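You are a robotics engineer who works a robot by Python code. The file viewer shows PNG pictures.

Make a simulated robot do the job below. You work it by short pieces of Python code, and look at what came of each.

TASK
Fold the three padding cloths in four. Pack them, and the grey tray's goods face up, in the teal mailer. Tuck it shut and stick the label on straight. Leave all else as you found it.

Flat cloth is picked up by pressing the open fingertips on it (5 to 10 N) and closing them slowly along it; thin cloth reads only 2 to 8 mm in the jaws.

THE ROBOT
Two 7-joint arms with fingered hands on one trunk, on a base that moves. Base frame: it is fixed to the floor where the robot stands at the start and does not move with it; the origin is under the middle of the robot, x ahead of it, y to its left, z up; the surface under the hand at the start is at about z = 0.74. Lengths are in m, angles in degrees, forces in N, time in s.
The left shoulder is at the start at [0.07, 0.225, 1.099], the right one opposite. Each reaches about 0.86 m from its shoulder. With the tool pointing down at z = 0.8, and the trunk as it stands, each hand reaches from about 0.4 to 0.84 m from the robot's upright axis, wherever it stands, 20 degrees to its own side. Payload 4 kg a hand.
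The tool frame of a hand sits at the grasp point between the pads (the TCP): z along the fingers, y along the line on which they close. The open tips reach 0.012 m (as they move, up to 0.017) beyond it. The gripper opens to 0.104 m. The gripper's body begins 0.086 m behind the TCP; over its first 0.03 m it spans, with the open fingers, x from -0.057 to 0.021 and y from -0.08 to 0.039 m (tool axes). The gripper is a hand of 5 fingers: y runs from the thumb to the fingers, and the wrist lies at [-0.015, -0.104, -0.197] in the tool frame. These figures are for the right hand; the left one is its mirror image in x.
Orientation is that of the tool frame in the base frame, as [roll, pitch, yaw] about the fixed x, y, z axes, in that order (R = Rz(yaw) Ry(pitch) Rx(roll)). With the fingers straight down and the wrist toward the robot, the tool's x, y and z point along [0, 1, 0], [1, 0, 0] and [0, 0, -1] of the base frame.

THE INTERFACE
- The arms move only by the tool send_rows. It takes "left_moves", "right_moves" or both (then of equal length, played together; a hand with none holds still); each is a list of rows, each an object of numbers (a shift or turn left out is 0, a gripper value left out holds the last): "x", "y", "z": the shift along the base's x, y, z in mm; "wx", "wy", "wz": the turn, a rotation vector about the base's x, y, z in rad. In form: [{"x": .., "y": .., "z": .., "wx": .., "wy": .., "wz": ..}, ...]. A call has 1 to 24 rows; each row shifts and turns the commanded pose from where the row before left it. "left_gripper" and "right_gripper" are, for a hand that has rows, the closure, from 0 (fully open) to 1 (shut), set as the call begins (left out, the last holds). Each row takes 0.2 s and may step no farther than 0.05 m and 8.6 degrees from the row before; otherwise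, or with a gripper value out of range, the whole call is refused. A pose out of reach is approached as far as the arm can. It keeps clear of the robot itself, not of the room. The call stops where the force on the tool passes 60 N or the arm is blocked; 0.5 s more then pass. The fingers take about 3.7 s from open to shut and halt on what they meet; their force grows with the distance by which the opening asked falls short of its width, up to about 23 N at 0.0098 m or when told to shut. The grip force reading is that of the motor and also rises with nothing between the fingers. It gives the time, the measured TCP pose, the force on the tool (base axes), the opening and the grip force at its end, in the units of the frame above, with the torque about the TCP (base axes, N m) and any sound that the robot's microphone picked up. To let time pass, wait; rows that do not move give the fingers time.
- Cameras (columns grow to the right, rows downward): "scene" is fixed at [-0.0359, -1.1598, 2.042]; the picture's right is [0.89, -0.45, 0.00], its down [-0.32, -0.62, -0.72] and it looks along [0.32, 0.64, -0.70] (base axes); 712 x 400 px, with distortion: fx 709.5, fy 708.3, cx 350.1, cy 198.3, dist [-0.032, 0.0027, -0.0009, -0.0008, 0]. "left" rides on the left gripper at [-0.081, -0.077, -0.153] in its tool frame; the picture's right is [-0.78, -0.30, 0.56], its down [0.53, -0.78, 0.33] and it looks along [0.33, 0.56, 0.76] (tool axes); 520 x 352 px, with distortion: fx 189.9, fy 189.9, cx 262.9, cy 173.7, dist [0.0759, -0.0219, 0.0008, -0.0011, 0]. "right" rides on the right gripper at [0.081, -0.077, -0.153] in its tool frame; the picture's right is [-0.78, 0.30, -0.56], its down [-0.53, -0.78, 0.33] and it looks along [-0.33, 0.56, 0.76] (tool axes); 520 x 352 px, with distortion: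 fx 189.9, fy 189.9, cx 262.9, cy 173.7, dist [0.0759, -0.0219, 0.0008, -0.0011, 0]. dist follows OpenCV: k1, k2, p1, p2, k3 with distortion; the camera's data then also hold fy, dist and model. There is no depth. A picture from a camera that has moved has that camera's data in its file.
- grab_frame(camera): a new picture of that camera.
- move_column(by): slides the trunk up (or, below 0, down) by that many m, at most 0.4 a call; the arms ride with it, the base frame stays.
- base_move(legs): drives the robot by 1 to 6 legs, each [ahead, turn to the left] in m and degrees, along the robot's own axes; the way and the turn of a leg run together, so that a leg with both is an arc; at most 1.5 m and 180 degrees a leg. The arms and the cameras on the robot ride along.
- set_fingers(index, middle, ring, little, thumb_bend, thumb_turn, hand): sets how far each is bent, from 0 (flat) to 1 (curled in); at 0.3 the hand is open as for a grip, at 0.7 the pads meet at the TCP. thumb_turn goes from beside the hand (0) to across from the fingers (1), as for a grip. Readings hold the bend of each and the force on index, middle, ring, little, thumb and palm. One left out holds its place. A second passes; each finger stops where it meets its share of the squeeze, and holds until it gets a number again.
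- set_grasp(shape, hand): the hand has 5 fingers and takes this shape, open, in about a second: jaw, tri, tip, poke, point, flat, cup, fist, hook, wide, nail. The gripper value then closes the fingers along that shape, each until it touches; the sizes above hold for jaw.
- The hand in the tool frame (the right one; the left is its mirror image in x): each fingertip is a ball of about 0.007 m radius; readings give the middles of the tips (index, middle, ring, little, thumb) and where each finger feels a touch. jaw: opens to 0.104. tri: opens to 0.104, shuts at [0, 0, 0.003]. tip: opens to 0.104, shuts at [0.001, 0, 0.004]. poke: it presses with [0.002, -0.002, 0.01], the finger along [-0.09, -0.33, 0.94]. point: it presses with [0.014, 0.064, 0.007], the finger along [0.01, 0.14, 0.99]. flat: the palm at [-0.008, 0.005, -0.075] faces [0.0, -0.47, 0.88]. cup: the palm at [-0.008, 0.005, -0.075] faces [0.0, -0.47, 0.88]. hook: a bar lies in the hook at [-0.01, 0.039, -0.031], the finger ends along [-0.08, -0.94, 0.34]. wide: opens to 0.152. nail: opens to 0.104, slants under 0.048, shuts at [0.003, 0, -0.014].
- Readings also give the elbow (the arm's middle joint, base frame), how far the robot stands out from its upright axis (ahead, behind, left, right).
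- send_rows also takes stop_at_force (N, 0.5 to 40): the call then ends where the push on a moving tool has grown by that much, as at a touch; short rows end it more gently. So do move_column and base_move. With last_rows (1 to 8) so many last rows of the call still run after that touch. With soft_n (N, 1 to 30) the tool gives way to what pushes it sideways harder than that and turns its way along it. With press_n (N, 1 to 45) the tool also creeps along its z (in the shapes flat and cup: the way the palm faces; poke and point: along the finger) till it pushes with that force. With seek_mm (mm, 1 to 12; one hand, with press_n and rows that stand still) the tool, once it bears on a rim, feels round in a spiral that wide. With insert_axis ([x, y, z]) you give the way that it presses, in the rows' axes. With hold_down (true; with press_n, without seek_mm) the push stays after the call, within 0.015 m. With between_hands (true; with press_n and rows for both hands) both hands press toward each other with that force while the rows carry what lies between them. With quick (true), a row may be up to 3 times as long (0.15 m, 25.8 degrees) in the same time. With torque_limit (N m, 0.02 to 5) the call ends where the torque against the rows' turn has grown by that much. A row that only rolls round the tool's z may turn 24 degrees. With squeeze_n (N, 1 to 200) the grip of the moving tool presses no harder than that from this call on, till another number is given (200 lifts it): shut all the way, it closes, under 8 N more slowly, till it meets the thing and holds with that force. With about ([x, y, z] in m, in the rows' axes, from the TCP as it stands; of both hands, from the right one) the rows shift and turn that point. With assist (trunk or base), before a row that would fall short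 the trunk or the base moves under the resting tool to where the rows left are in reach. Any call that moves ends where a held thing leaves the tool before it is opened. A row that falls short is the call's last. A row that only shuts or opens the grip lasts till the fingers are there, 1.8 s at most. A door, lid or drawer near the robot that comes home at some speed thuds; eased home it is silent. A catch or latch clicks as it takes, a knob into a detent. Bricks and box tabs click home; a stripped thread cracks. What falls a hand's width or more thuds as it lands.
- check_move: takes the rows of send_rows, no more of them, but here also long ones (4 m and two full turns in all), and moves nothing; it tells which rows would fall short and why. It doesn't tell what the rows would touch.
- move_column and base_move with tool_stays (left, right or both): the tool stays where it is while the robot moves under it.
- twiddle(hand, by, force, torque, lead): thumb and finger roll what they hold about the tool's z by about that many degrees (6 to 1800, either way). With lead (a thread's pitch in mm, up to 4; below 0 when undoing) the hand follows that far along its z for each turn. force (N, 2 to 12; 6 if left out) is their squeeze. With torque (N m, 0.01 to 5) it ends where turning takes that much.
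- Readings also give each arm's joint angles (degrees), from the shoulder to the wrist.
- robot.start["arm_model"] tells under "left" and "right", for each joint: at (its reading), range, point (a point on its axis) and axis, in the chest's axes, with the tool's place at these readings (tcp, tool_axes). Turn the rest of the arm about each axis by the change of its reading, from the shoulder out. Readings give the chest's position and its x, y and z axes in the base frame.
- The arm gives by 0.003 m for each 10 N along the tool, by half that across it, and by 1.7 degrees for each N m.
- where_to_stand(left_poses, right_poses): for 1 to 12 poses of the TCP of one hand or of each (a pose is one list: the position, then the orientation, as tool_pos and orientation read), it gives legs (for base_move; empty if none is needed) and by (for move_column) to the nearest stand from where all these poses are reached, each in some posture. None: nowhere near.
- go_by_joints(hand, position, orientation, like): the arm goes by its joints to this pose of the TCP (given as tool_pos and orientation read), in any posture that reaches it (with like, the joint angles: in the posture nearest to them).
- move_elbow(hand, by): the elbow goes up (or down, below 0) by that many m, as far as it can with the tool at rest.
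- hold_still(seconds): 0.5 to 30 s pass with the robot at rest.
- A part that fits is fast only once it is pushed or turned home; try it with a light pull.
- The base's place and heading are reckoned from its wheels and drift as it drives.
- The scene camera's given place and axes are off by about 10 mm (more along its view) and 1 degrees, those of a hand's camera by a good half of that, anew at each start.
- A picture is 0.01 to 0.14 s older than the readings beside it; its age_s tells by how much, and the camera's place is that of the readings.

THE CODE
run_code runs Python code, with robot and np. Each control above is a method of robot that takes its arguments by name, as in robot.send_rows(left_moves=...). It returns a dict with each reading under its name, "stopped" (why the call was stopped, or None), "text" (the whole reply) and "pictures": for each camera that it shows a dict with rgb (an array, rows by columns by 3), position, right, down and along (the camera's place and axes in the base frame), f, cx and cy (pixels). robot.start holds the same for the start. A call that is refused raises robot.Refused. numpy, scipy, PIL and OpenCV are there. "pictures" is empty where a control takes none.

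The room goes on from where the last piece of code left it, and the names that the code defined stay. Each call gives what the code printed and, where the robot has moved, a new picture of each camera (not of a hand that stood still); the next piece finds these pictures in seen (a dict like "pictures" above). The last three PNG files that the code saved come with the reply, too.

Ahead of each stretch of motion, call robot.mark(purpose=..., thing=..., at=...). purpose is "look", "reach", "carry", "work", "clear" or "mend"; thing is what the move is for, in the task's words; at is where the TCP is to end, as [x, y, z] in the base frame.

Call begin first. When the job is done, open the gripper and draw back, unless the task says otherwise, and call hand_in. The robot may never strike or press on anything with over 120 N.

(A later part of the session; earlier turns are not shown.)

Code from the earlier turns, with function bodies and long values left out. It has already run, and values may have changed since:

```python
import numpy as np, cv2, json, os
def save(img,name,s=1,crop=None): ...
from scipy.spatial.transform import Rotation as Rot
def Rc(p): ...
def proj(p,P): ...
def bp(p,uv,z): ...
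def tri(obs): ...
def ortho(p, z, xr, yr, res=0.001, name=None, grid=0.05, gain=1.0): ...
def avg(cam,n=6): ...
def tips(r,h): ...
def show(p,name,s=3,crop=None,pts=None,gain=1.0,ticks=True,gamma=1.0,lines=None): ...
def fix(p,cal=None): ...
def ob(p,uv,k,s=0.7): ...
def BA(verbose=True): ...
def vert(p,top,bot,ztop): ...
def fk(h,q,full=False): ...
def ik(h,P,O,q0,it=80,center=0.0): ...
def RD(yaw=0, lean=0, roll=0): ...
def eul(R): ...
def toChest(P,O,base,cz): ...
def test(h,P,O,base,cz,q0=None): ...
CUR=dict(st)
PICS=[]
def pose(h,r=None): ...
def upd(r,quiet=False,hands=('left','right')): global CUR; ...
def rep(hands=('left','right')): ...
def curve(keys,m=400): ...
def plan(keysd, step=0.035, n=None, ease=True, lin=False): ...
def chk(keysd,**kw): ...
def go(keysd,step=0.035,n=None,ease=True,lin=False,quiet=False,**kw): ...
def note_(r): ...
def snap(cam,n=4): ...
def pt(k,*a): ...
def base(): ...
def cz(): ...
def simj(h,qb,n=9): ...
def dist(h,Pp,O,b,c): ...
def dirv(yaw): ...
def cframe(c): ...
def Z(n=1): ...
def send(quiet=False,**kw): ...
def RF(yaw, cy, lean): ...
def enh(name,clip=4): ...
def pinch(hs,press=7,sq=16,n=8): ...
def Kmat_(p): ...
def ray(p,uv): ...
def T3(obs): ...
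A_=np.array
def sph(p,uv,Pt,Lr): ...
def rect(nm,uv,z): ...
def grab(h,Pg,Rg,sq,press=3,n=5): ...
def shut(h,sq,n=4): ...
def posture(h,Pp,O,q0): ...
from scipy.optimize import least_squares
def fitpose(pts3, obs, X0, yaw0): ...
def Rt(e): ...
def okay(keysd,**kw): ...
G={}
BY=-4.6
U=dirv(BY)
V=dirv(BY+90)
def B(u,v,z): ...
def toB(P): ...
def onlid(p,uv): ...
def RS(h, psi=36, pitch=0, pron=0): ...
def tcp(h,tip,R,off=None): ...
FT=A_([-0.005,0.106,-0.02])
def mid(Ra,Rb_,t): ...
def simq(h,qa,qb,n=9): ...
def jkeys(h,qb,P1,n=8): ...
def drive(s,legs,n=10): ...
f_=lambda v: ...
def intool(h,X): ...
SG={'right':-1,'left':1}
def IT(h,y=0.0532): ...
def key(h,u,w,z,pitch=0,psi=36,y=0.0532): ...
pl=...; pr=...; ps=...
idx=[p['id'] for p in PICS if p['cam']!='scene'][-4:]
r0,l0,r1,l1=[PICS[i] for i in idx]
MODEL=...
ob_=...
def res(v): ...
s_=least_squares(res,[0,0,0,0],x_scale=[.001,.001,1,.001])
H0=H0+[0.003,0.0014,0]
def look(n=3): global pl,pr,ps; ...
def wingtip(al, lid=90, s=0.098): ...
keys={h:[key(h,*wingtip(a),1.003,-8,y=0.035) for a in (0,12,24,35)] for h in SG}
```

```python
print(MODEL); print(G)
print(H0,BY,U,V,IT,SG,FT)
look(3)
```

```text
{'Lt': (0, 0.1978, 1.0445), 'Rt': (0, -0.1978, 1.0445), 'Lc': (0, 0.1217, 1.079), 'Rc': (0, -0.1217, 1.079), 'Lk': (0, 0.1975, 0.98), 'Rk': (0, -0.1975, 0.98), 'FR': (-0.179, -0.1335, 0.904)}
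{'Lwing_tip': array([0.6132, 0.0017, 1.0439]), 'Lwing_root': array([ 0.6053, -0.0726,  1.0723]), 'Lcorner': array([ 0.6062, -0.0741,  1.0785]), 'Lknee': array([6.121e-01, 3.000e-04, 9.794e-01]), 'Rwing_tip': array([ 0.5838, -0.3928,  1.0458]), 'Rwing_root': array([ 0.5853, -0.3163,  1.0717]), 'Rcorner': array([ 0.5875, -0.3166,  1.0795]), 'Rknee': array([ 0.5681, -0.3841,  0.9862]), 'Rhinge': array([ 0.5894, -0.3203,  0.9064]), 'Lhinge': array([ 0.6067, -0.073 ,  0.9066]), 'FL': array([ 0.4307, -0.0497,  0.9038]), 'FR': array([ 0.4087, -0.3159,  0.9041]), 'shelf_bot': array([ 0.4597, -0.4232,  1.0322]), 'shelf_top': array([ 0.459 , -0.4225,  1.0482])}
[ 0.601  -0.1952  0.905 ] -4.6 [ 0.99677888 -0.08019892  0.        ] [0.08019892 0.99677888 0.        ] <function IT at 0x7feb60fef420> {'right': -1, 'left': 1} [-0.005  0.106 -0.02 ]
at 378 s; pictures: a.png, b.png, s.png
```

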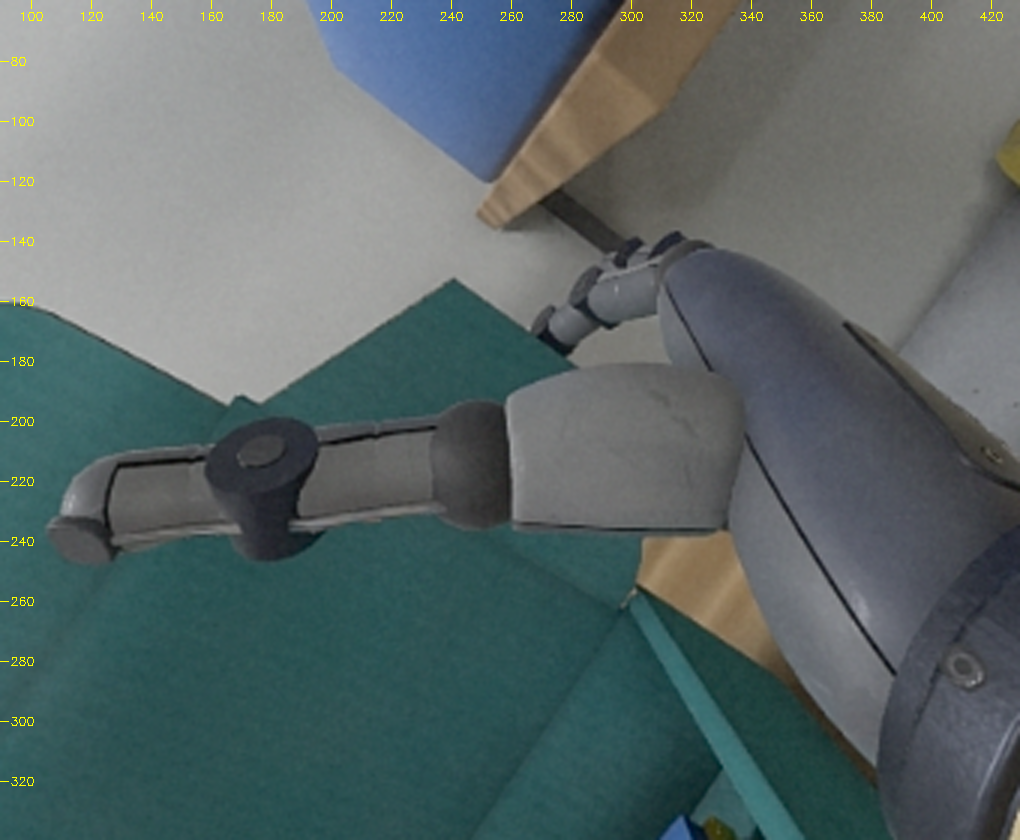

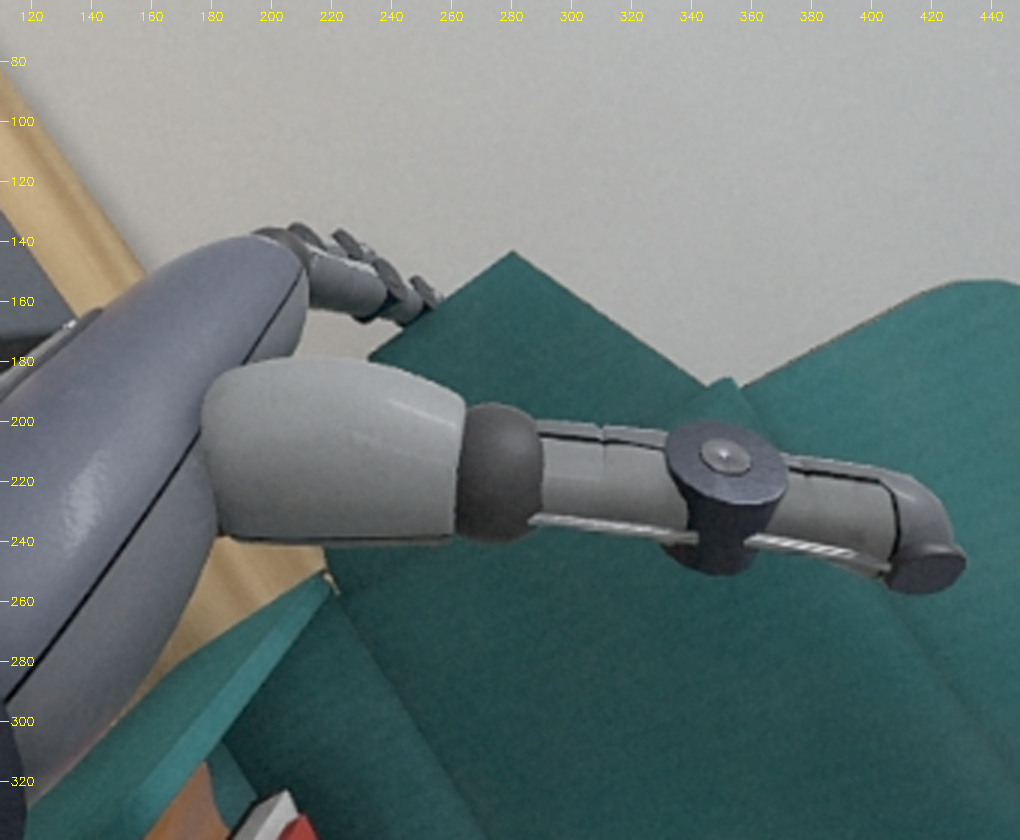

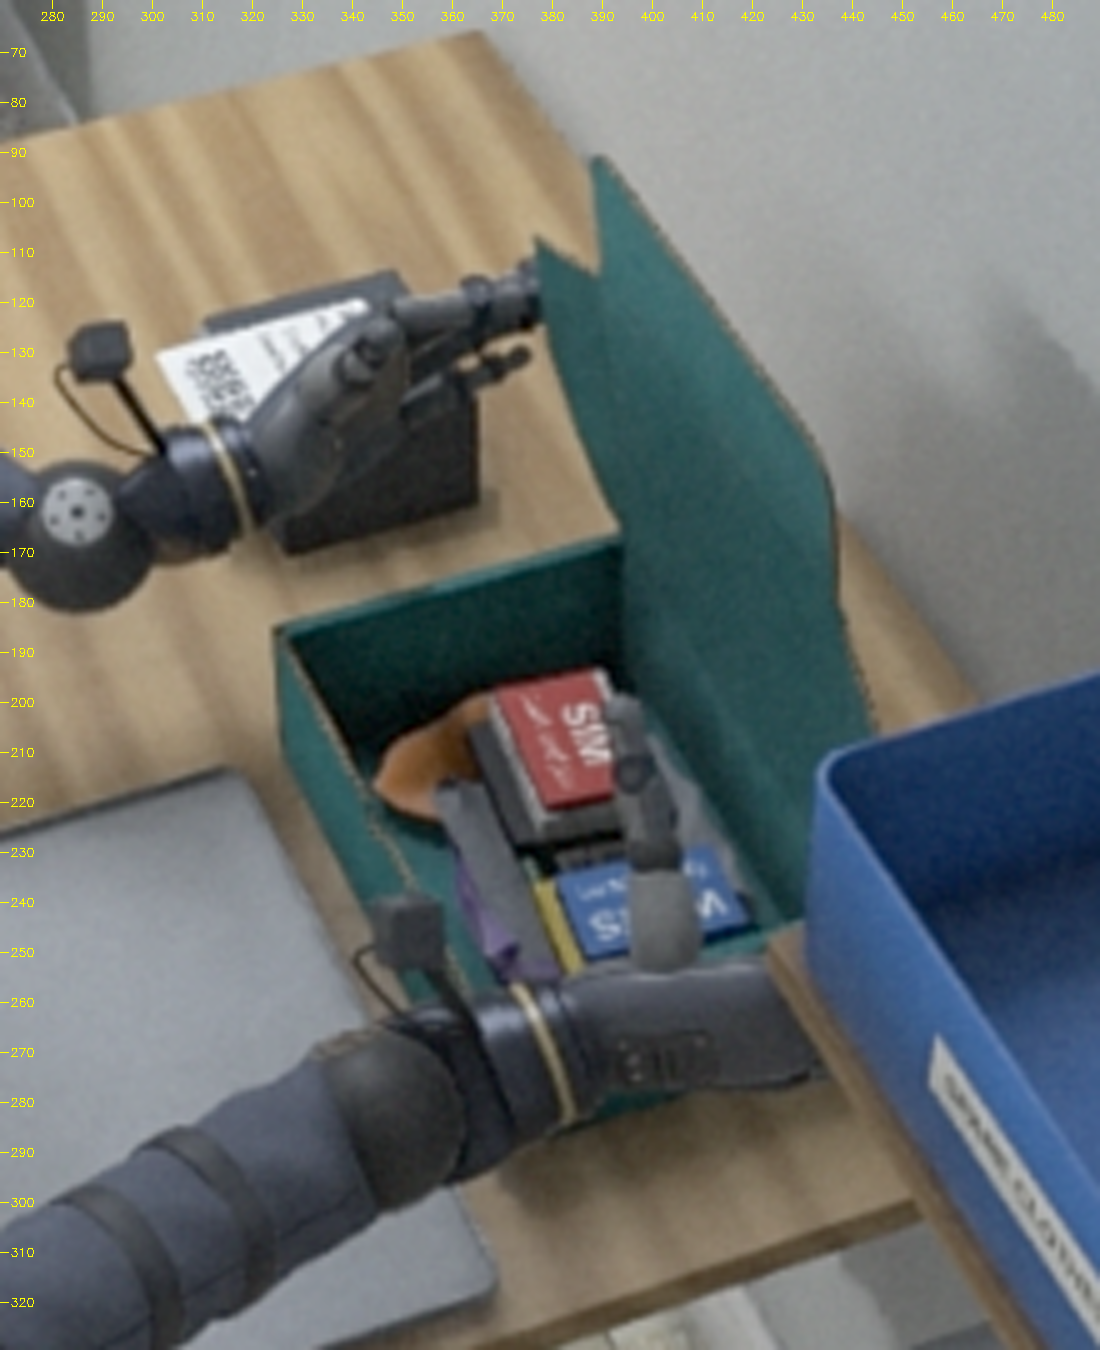

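```python
def boxm(x):
    hx,hy,yw,th,aL,aR,ph=x[:7]
    c,s=np.cos(np.radians(yw)),np.sin(np.radians(yw))
    Uu=A_([c,s,0]);Vv=A_([-s,c,0]);Ww=A_([0,0,1.]);H=A_([hx,hy,0.905])
    t=np.radians(th); d=-np.cos(t)*Uu+np.sin(t)*Ww; n=-np.sin(t)*Uu-np.cos(t)*Ww
    def wing(sg,s_,w,a): a=np.radians(a); return H+s_*d+sg*(0.122+w*np.cos(a))*Vv+w*np.sin(a)*n
    def flap(v,t_): p=np.radians(ph); return H+0.174*d+v*Vv+t_*(np.cos(p)*d+np.sin(p)*n)
    bx=lambda u,v,z: A_([hx,hy,0])+u*Uu+v*Vv+z*Ww
    D={'Lt':wing(1,.1395,.0758,aL),'Rt':wing(-1,.1395,.0758,aR),'Lk':wing(1,.075,.0758,aL),'Rk':wing(-1,.075,.0758,aR),
       'Lr':wing(1,.167,0,0),'Rr':wing(-1,.167,0,0),'Lc':wing(1,.174,0,0),'Rc':wing(-1,.174,0,0),'Lh':wing(1,0,0,0),'Rh':wing(-1,0,0,0),
       'FL':bx(-.179,.1335,.904),'FR':bx(-.179,-.1335,.904),'BL':bx(0,.1335,.904),'BR':bx(0,-.1335,.904),
       'FLb':bx(-.179,.1335,.82),'FRb':bx(-.179,-.1335,.82),'BRb':bx(0,-.1335,.82),'BLb':bx(0,.1335,.82),
       'fL0':flap(.119,0),'fR0':flap(-.119,0),'fL1':flap(.119,.05),'fR1':flap(-.119,.05),'fL2':flap(.094,.075),'fR2':flap(-.094,.075)}
    L=[[D[k] for k in ks] for ks in (['FL','FR','BR','BL','FL'],['Lh','Lc','Rc','Rh'],['Lh','Lk','Lt','Lr'],['Rh','Rk','Rt','Rr'],['fL0','fL1','fL2','fR2','fR1','fR0'],['FL','FLb','FRb','FR'],['FRb','BRb','BR'])]
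    return D,L
def fitbox(obs,x0,free=range(7),prior=None):
    free=list(free); x0=A_(x0,float)
    def res(v):
        x=x0.copy(); x[free]=v; D,_=boxm(x); out=[]
        for p,k,uv in obs: out+=list(proj(fix(p),D[k])[0]-A_(uv))
        if prior is not None: out+=list((x-x0)/A_(prior))
        return out
    s=least_squares(res,x0[free],x_scale=A_([.001,.001,1,1,1,1,1])[free]); x=x0.copy(); x[free]=s.x
    print('fit',x[:2].round(4),x[2:].round(1),'res',np.round(s.fun,1)); return x
def lookm(x,cr=(90,60,430,340),cl=(110,60,450,340),cs=(270,60,490,330)):
    D,L=boxm(x)
    show(fix(pr),'a.png',s=3,crop=cr,gamma=0.7,lines=L); show(fix(pl),'b.png',s=3,crop=cl,gamma=0.7,lines=L); show(fix(ps),'s.png',s=5,crop=cs,gamma=0.7,lines=L)
obs=[(pr,'Rt',(241,152.5)),(pr,'Rc',(169.5,191.5)),(pr,'Rh',(297,262)),(pl,'Lt',(280.5,143.5)),(pl,'Lk',(232,179)),(pl,'Lc',(352,185)),(pl,'Lh',(222,258)),(ps,'Lt',(376.5,106.3)),(ps,'Lc',(389.5,114)),(ps,'FL',(324.5,185))]
XB=fitbox(obs,[H0[0],H0[1],BY,80,10,10,0],free=range(6))
lookm(XB)
print(CUR['left_bend'],CUR['right_bend'])
print({k:CUR[k] for k in CUR if 'finger' in k or 'touch' in k})
```

```text
fit [ 0.5944 -0.1905] [-4.9 83.5  5.2 -7.9  0. ] res [-0.4 -1.7  1.   0.5 -0.7  1.  -1.7 -0.6 -0.3 -1.9  1.6  1.   1.4  0.7
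 -0.4  0.1  1.2 -1.7  0.4 -0. ]
[0.29, 0.1, 0.11, 0.09, 0.08, 0.36] [0.47, 0.1, 0.1, 0.1, 0.03, 0.34]
{'left_finger_force': 1.8, 'left_finger forces': [2.9, 0.1, 0.0, 0.1, 0.1, 0.0], 'left_fingertips': [[-0.0055, 0.0598, 0.0037], [0.0116, 0.0936, -0.0071], [0.0304, 0.0859, -0.0144], [0.0504, 0.0703, -0.0298], [-0.0863, -0.0671, -0.0444]], 'right_finger_force': 1.2, 'right_finger forces': [2.0, 0.1, 0.0, 0.1, 0.0, 0.0], 'right_fingertips': [[0.0061, 0.0356, 0.0034], [-0.0109, 0.0924, -0.0073], [-0.0313, 0.087, -0.0125], [-0.0498, 0.071, -0.0299], [0.0868, -0.0661, -0.0442]], 'right_touch': [[0.0071, 0.0363, -0.0096], None, None, None, None], 'left_touch': [[-0.0068, 0.0502, -0.0059], None, None, None, None]}
at 378 s; pictures: a.png, b.png, s.png
```

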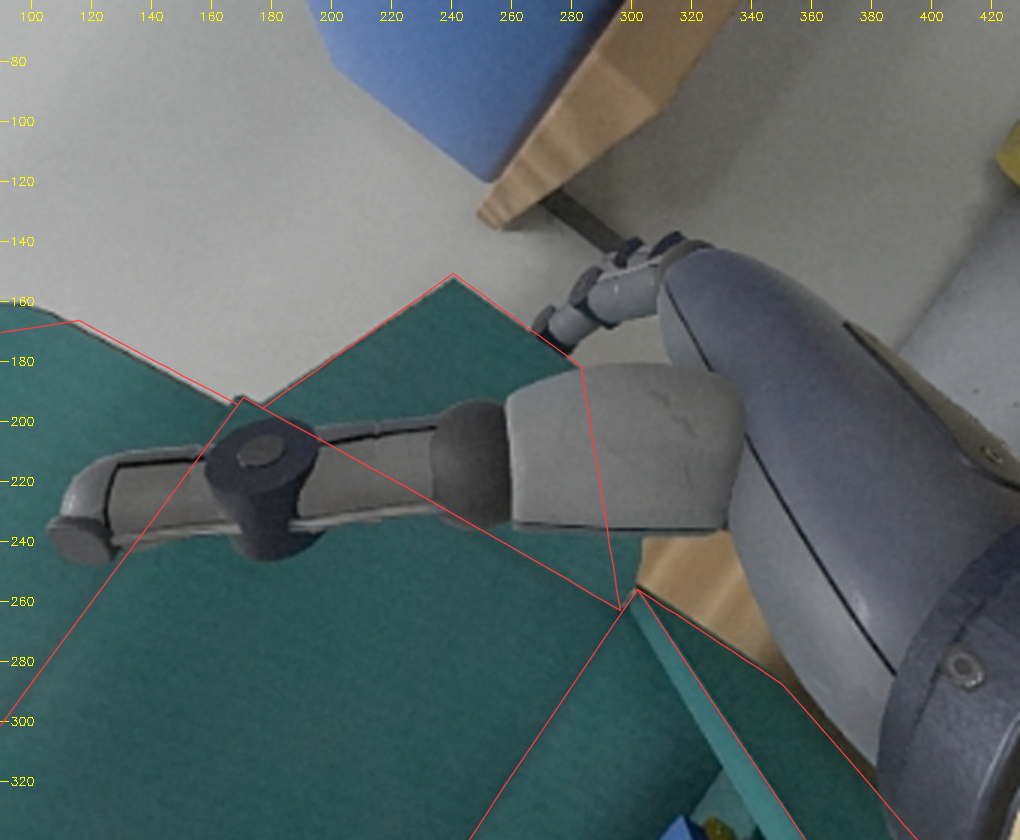

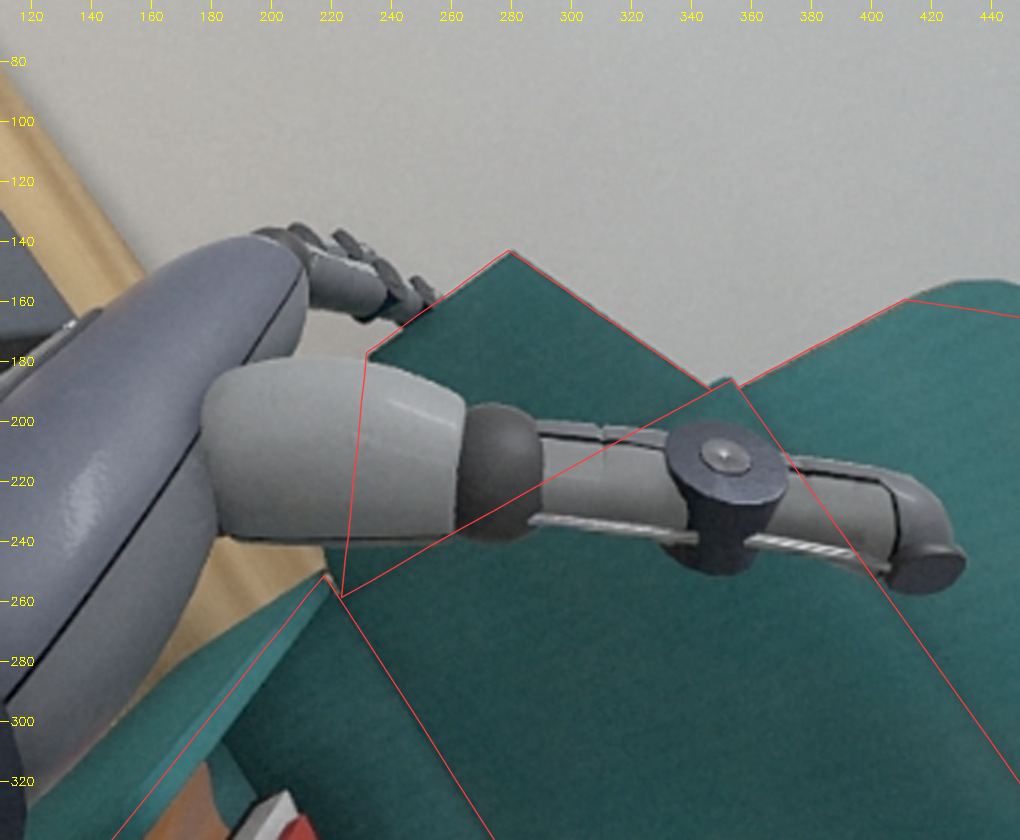

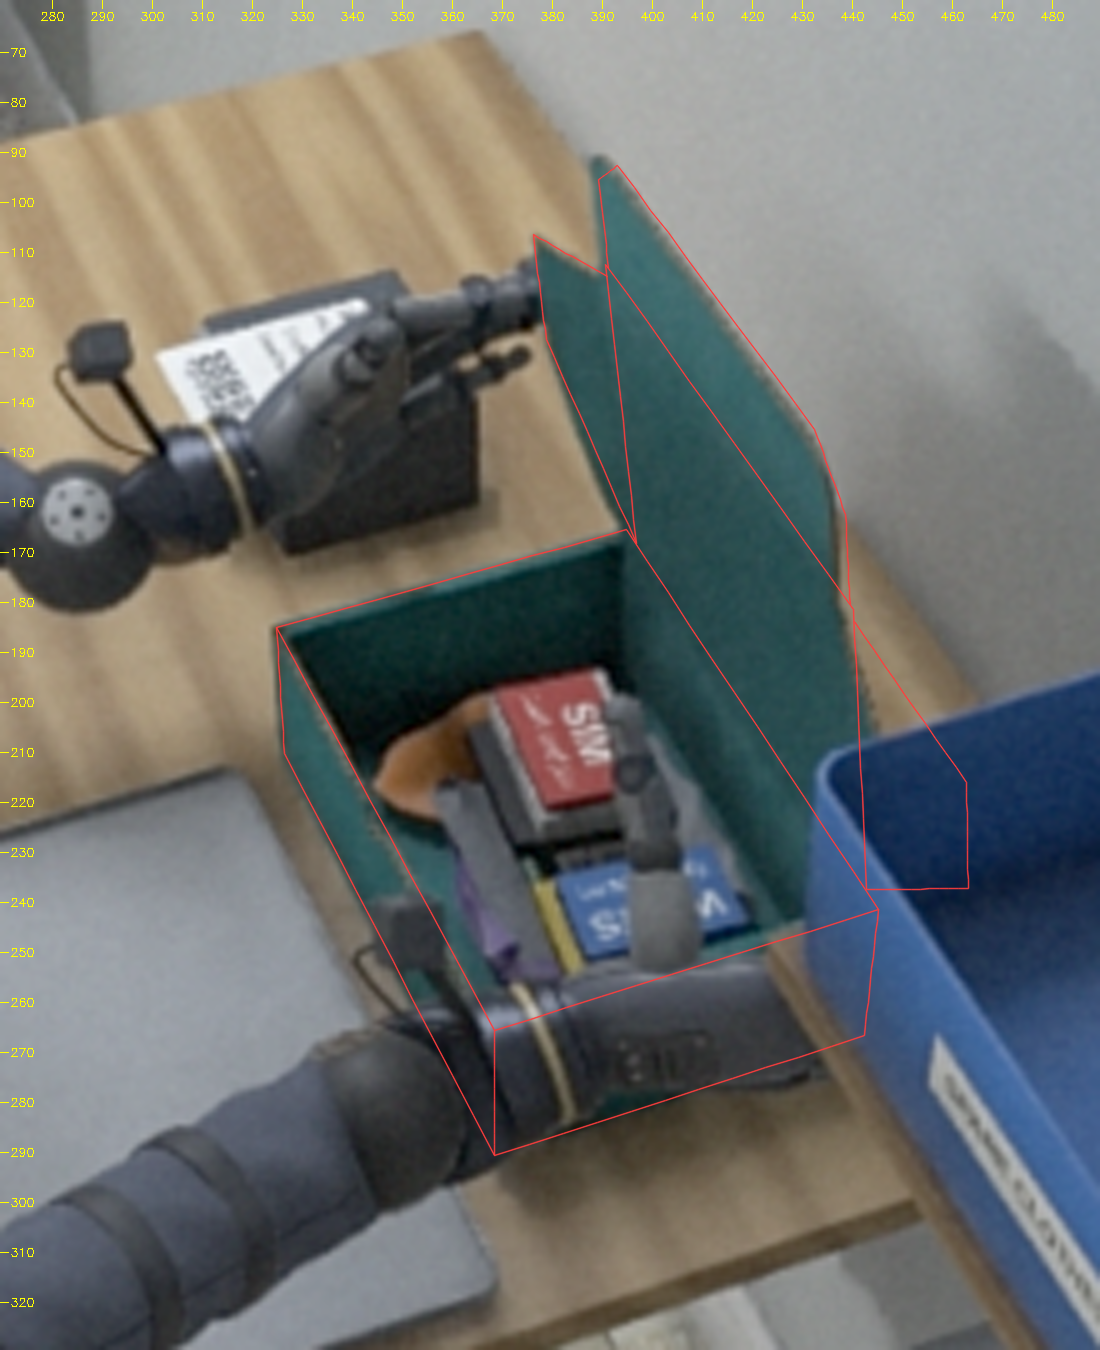

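```python
def setbox(x):
    global H0,BY,U,V
    H0=A_([x[0],x[1],0.905]); BY=x[2]; U=A_([np.cos(np.radians(BY)),np.sin(np.radians(BY)),0]); V=A_([-U[1],U[0],0])
BY0=BY
setbox(XB)
def touch(h):
    out=[]
    for t in CUR.get(h+'_touch',[None]*5):
        out.append(None if t is None else toB(A_(CUR[h+'_tool_pos'])+Rt(CUR[h+'_orientation'])@A_(t))[0])
    return out
for h in('left','right'):
    print(h,'touch',touch(h),'tips',toB(tips(CUR,h)),'F',CUR[h+'_force'] if h+'_force' in CUR else None)
D,L=boxm(XB)
for k in('Lk','Lt','Rk','Rt','Lc','Rc'): print(k,toB(D[k]))
print(list(CUR.keys()))
```

```text
left touch [array([-0.0165,  0.1956,  1.0049]), None, None, None, None] tips [[-0.003   0.1978  1.0055]
 [ 0.0101  0.2316  0.9902]
 [ 0.0024  0.2297  0.9701]
 [-0.0163  0.2261  0.9473]
 [-0.1261  0.1223  1.0696]] F None
right touch [array([-0.0261, -0.1949,  1.0028]), None, None, None, None] tips [[-0.0159 -0.1867  1.0032]
 [ 0.011  -0.2389  0.9899]
 [ 0.0066 -0.2376  0.9687]
 [-0.0141 -0.235   0.9471]
 [-0.1247 -0.1324  1.0692]] F None
Lk [[-0.0154  0.1975  0.9787]]
Lt [[-0.0227  0.1975  1.0428]]
Rk [[ 0.0018 -0.1971  0.9807]]
Rt [[-0.0055 -0.1971  1.0448]]
Lc [[-0.0198  0.122   1.0779]]
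Rc [[-0.0198 -0.122   1.0779]]
['stopped', 'text', 'time', 'left_tool_pos', 'left_orientation', 'left_ft_force', 'left_ft_torque', 'left_width', 'left_finger_force', 'left_shape', 'left_bend', 'left_finger forces', 'left_fingertips', 'left_joint angles', 'left_elbow', 'right_tool_pos', 'right_orientation', 'right_ft_force', 'right_ft_torque', 'right_width', 'right_finger_force', 'right_shape', 'right_bend', 'right_finger forces', 'right_fingertips', 'right_joint angles', 'right_elbow', 'trunk travel left (down, up)', 'robot x, y, heading', 'stands out', 'chest position', 'chest axes', 'pictures', 'arm_model', "left joints allow a turn about the tool's z of", "right joints allow a turn about the tool's z of", 'left_mean force', 'right_mean force', 'right_touch', 'left_touch', 'stopped in row 8 (right hand)', 'stopped in row 1 (right hand)', 'right hand out of reach, approached as far as the arm can']
at 378 s; pictures: none, as the robot has not moved
```

```python
def edgeB(al,th=84.5,s=0.099,w=0.0758):
    a,t=np.radians(al),np.radians(th)
    return A_([-s*np.cos(t)-w*np.sin(a)*np.sin(t),0.122+w*np.cos(a),0.905+s*np.sin(t)-w*np.sin(a)*np.cos(t)])
keys={}
for h,a0 in(('left',4),('right',11.5)):
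    P,R=pose(h); e0=edgeB(a0,83.5); ks=[]
    for al in(24,38,52):
        d=edgeB(al)-e0
        ks.append((P+d[0]*U+SG[h]*d[1]*V+A_([0,0,d[2]]),R))
    keys[h]=ks; print(h,[k[0].round(4) for k in ks])
if okay(keys,step=0.008):
    robot.mark(purpose='work',thing='teal mailer lid wings',at=[float(v) for v in keys['right'][-1][0]])
    r=go(keys,step=0.008)
    for h in('left','right'): print(h,'touch',touch(h),'tip',toB(tips(CUR,h))[0],CUR[h+'_bend'],CUR[h+'_finger forces'])
    look(3)
```

```text
left [array([ 0.5435, -0.0406,  0.9924]), array([ 0.527 , -0.0488,  0.9909]), array([ 0.5129, -0.0607,  0.9897])]
right [array([ 0.5289, -0.3404,  0.9927]), array([ 0.514 , -0.3296,  0.9912]), array([ 0.5022, -0.3155,  0.99  ])]
9 rows: every row is in reach

t 380.5 stopped None base [-0.0814, -0.1032, -7.9] cz 1.3303 {}
  left [0.5119, -0.0604, 0.9902] [37.0, 82.0, -3.3] F [-1.1, 4.3, 3.3] w 0.1414 gf 1.4 ff [2.9, 0.0, 0.0, 0.0, 0.0, 0.1] q [1.2, 14.1, -31.4, 88.0, 78.9, 38.6, 24.0] el [0.057, 0.173, 1.008]
  right [0.502, -0.3155, 0.9907] [36.2, -81.8, 175.0] F [0.8, -2.6, -3.3] w 0.1216 gf 1.7 ff [2.8, 0.1, 0.0, 0.0, 0.0, 0.1] q [7.6, 18.2, -34.9, 83.4, 77.5, 33.6, 32.7] el [0.002, -0.438, 1.018]
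  >> left_touch: [[-0.0077, 0.051, -0.0067], -, -, -, -] | right_touch: [[0.0067, 0.0283, 0.0065], -, -, -, -] | left joints allow a turn about the tool's z of: [360.0, -60.0] | right joints allow a turn about the tool's z of: [50.0, -250.0]
left touch [array([-0.0705,  0.168 ,  1.0014]), None, None, None, None] tip [-0.0576  0.1702  1.0019] [0.29, 0.1, 0.11, 0.09, 0.08, 0.36] [2.9, 0.0, 0.0, 0.0, 0.0, 0.1]
right touch [array([-0.0607, -0.1514,  1.0005]), None, None, None, None] tip [-0.0589 -0.1553  1.0009] [0.49, 0.1, 0.1, 0.1, 0.03, 0.34] [2.8, 0.1, 0.0, 0.0, 0.0, 0.1]
at 381 s; pictures: scene, right, left, a.png, b.png, s.png
```

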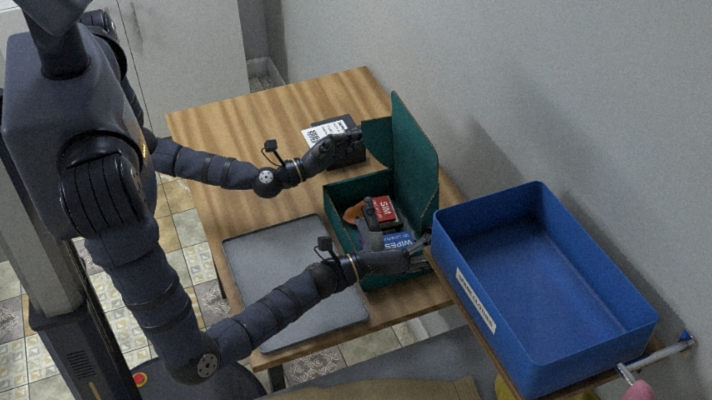

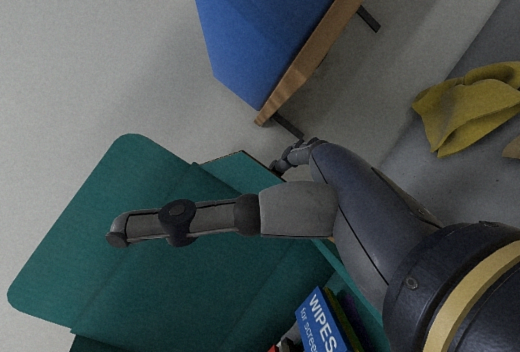

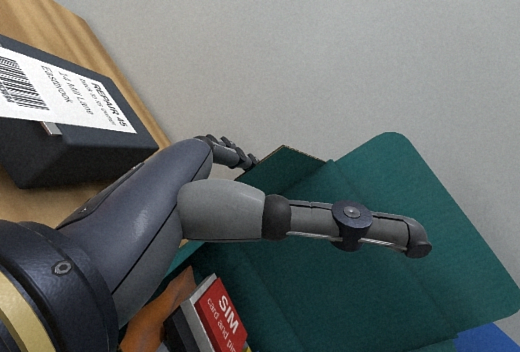

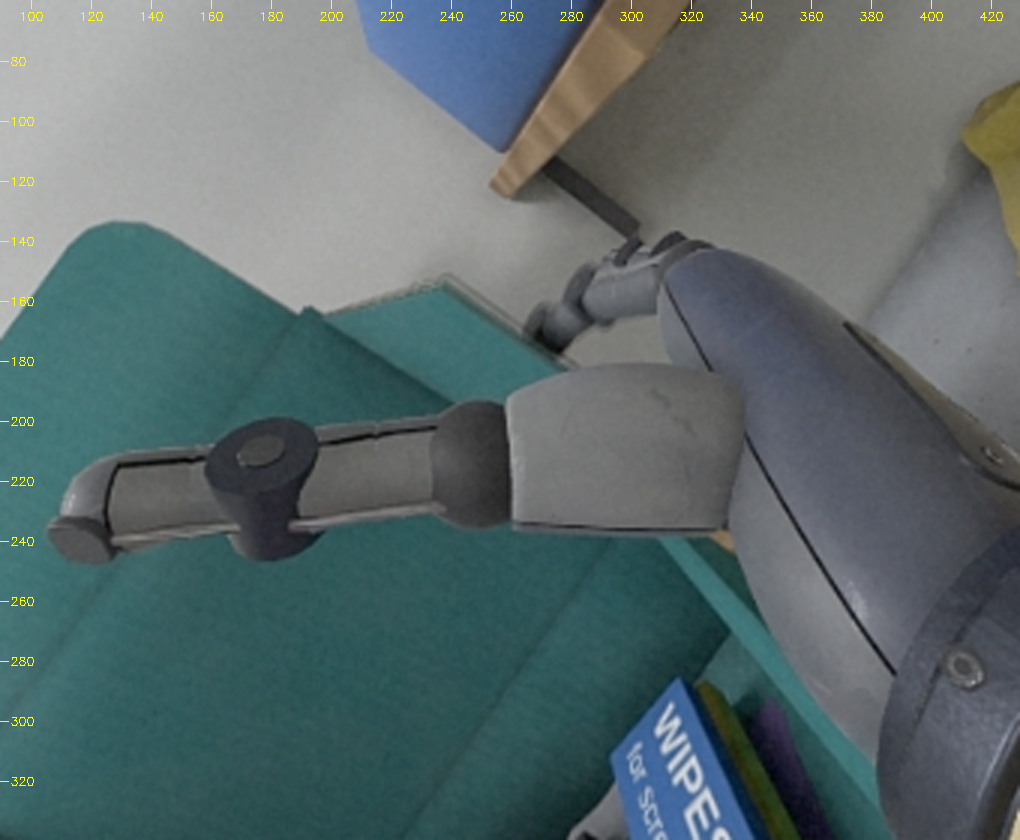

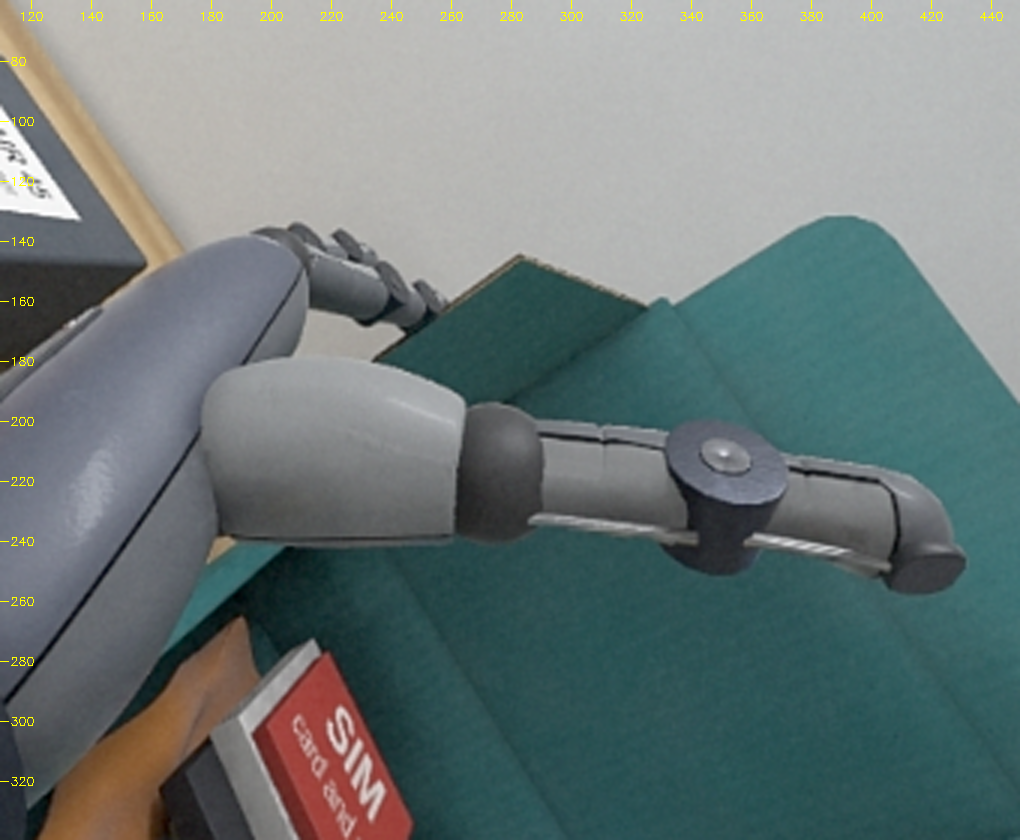

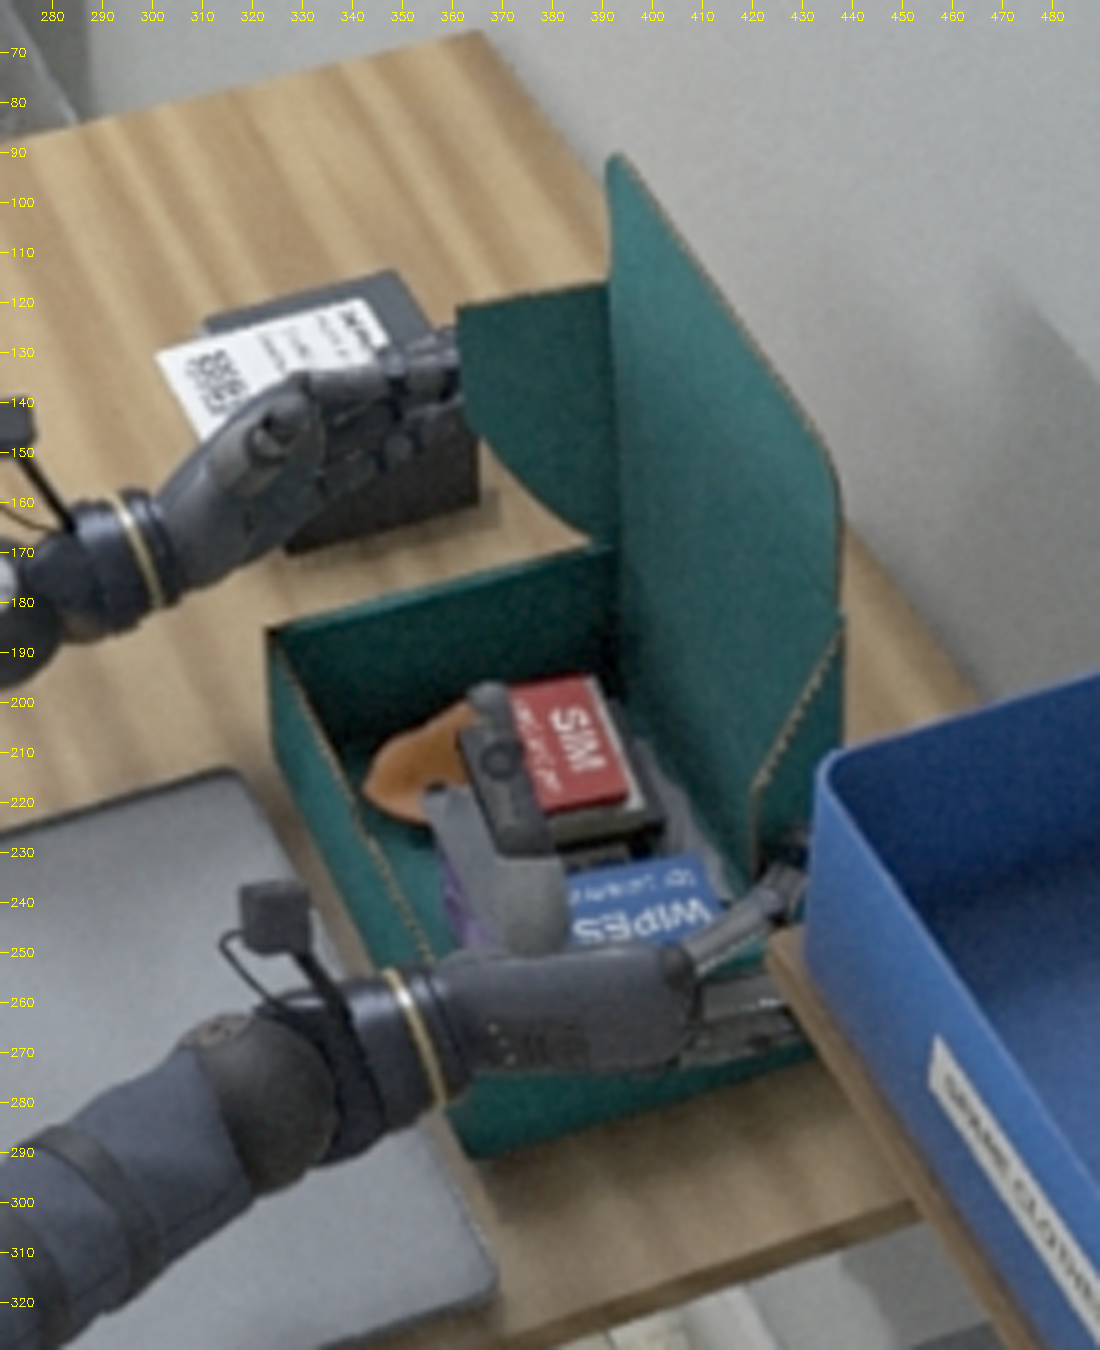

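```python
obs=[(pr,'Rt',(238,153)),(pr,'Rc',(192,162)),(pl,'Lt',(283,145)),(pl,'Lk',(234,179)),(pl,'Lc',(331,159)),(ps,'Lt',(361,121)),(ps,'Lr',(391,116)),(ps,'FL',(322.5,185.5)),(ps,'Rt',(420.5,217)),(ps,'Rc',(438,181)),(ps,'FRb',(365,291))]
XB=fitbox(obs,[H0[0],H0[1],BY,88,55,62,0],free=range(6))
lookm(XB); setbox(XB)
for h in('left','right'): print(h,'touch',touch(h),'tip',toB(tips(CUR,h))[0])
D,L=boxm(XB)
for k in('Lk','Lt','Rk','Rt','Lc','Rc'): print(k,toB(D[k]))
```

```text
fit [ 0.5856 -0.1914] [-5.7 86.7 54.8 56.2  0. ] res [ 1.9  1.1  0.5  0.8 -0.2 -0.3  0.   0.4  0.4 -0.6 -1.  -0.4  1.2 -1.4
 -0.5 -0.  -0.3  0.3  2.2  0.7 -1.3  0.8]
left touch [array([-0.0643,  0.1687,  1.0014]), None, None, None, None] tip [-0.0515  0.1711  1.0019]
right touch [array([-0.0498, -0.1505,  1.0005]), None, None, None, None] tip [-0.048  -0.1544  1.0009]
Lk [[-0.0662  0.1657  0.9763]]
Lt [[-0.0699  0.1657  1.0407]]
Rk [[-0.0672 -0.1642  0.9762]]
Rt [[-0.071  -0.1642  1.0406]]
Lc [[-0.0101  0.122   1.0787]]
Rc [[-0.0101 -0.122   1.0787]]
at 381 s; pictures: a.png, b.png, s.png
```

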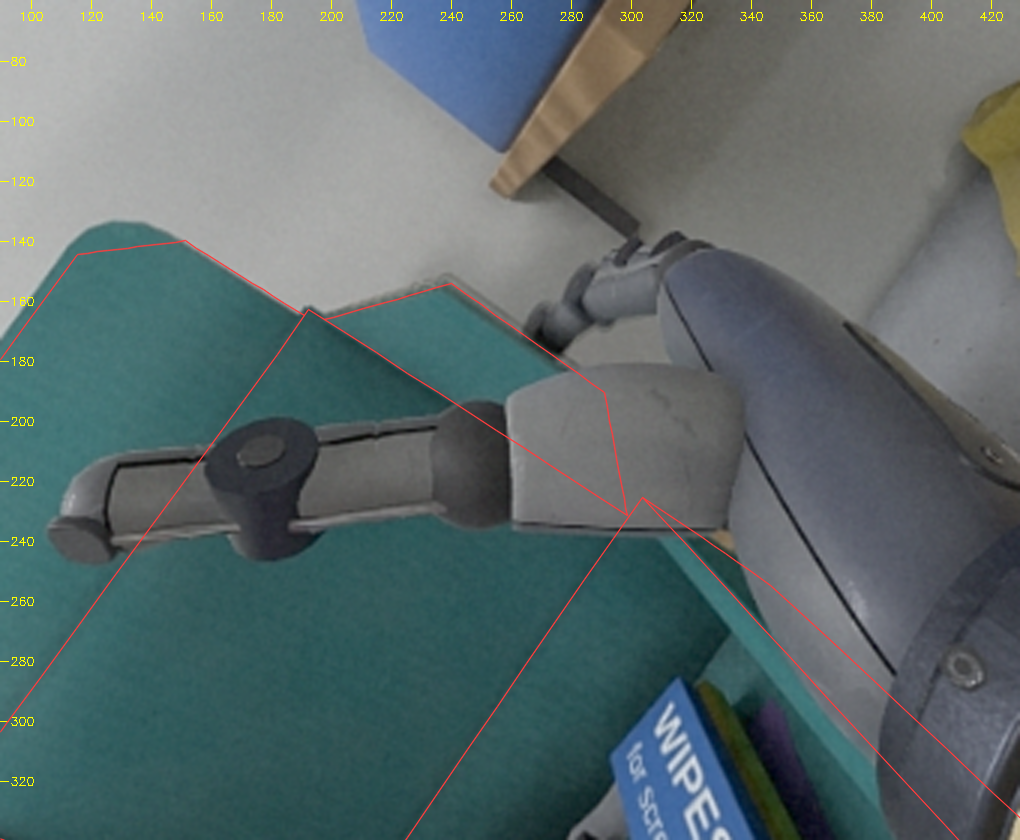

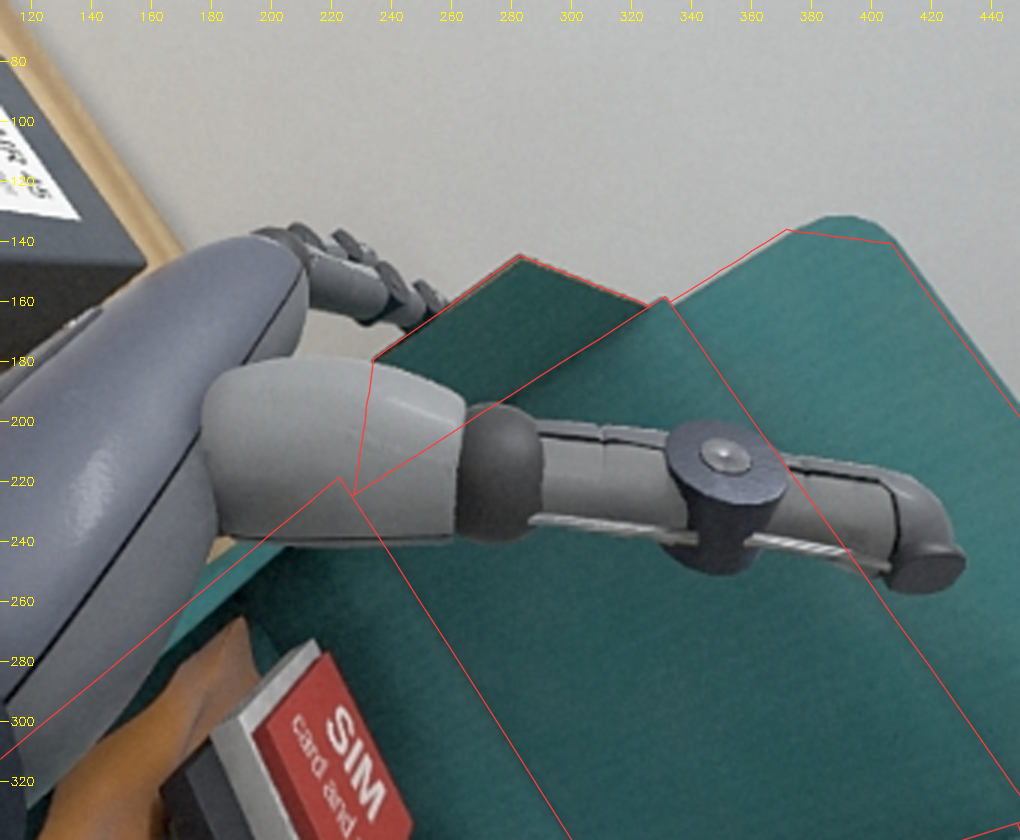

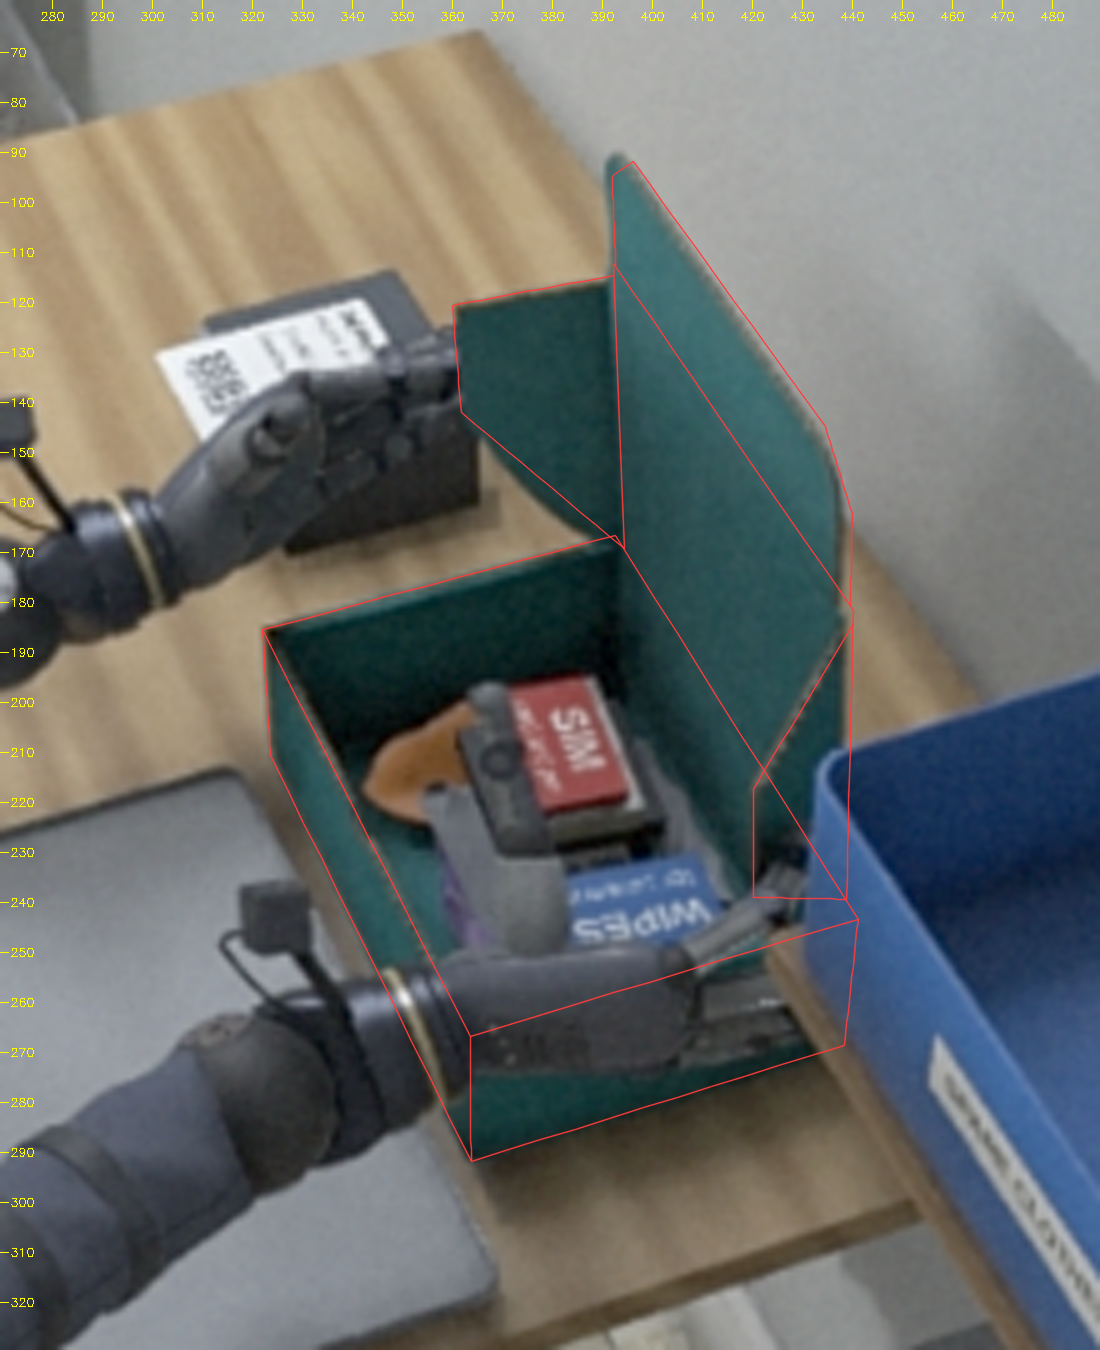

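```python
robot.mark(purpose='work',thing='teal mailer lid wings',at=[float(v) for v in pose('left')[0]])
r=robot.set_fingers(index=0.49,hand='left'); upd(r,True); print(r['stopped'])
for h in('left','right'): print(h,'touch',touch(h),'tip',toB(tips(CUR,h))[0],CUR[h+'_bend'],CUR[h+'_finger forces'])
look(3)
print(bp(fix(ps),[(318,214),(330,238),(356,290),(368,315)],0.835), toB(bp(fix(ps),[(318,214),(330,238),(356,290),(368,315)],0.835)))
```

```text
None
left touch [array([-0.0637,  0.1708,  1.0016]), None, None, None, None] tip [-0.0507  0.1728  1.0025] [0.26, 0.1, 0.11, 0.09, 0.08, 0.36] [1.7, 0.0, 0.1, 0.0, 0.0, 0.0]
right touch [array([-0.0488, -0.1551,  0.9977]), None, None, None, None] tip [-0.0456 -0.1605  0.9982] [0.46, 0.1, 0.1, 0.1, 0.03, 0.35] [2.1, 0.0, 0.1, 0.1, 0.1, 0.0]
[[ 0.39861092 -0.05858893  0.835     ]
 [ 0.39107913 -0.14204801  0.835     ]
 [ 0.37633331 -0.30522038  0.835     ]
 [ 0.36898323 -0.37571738  0.835     ]] [[-0.1993  0.1135  0.835 ]
 [-0.1985  0.0297  0.835 ]
 [-0.1969 -0.1341  0.835 ]
 [-0.1972 -0.205   0.835 ]]
at 383 s; pictures: scene, left, a.png, b.png, s.png
```

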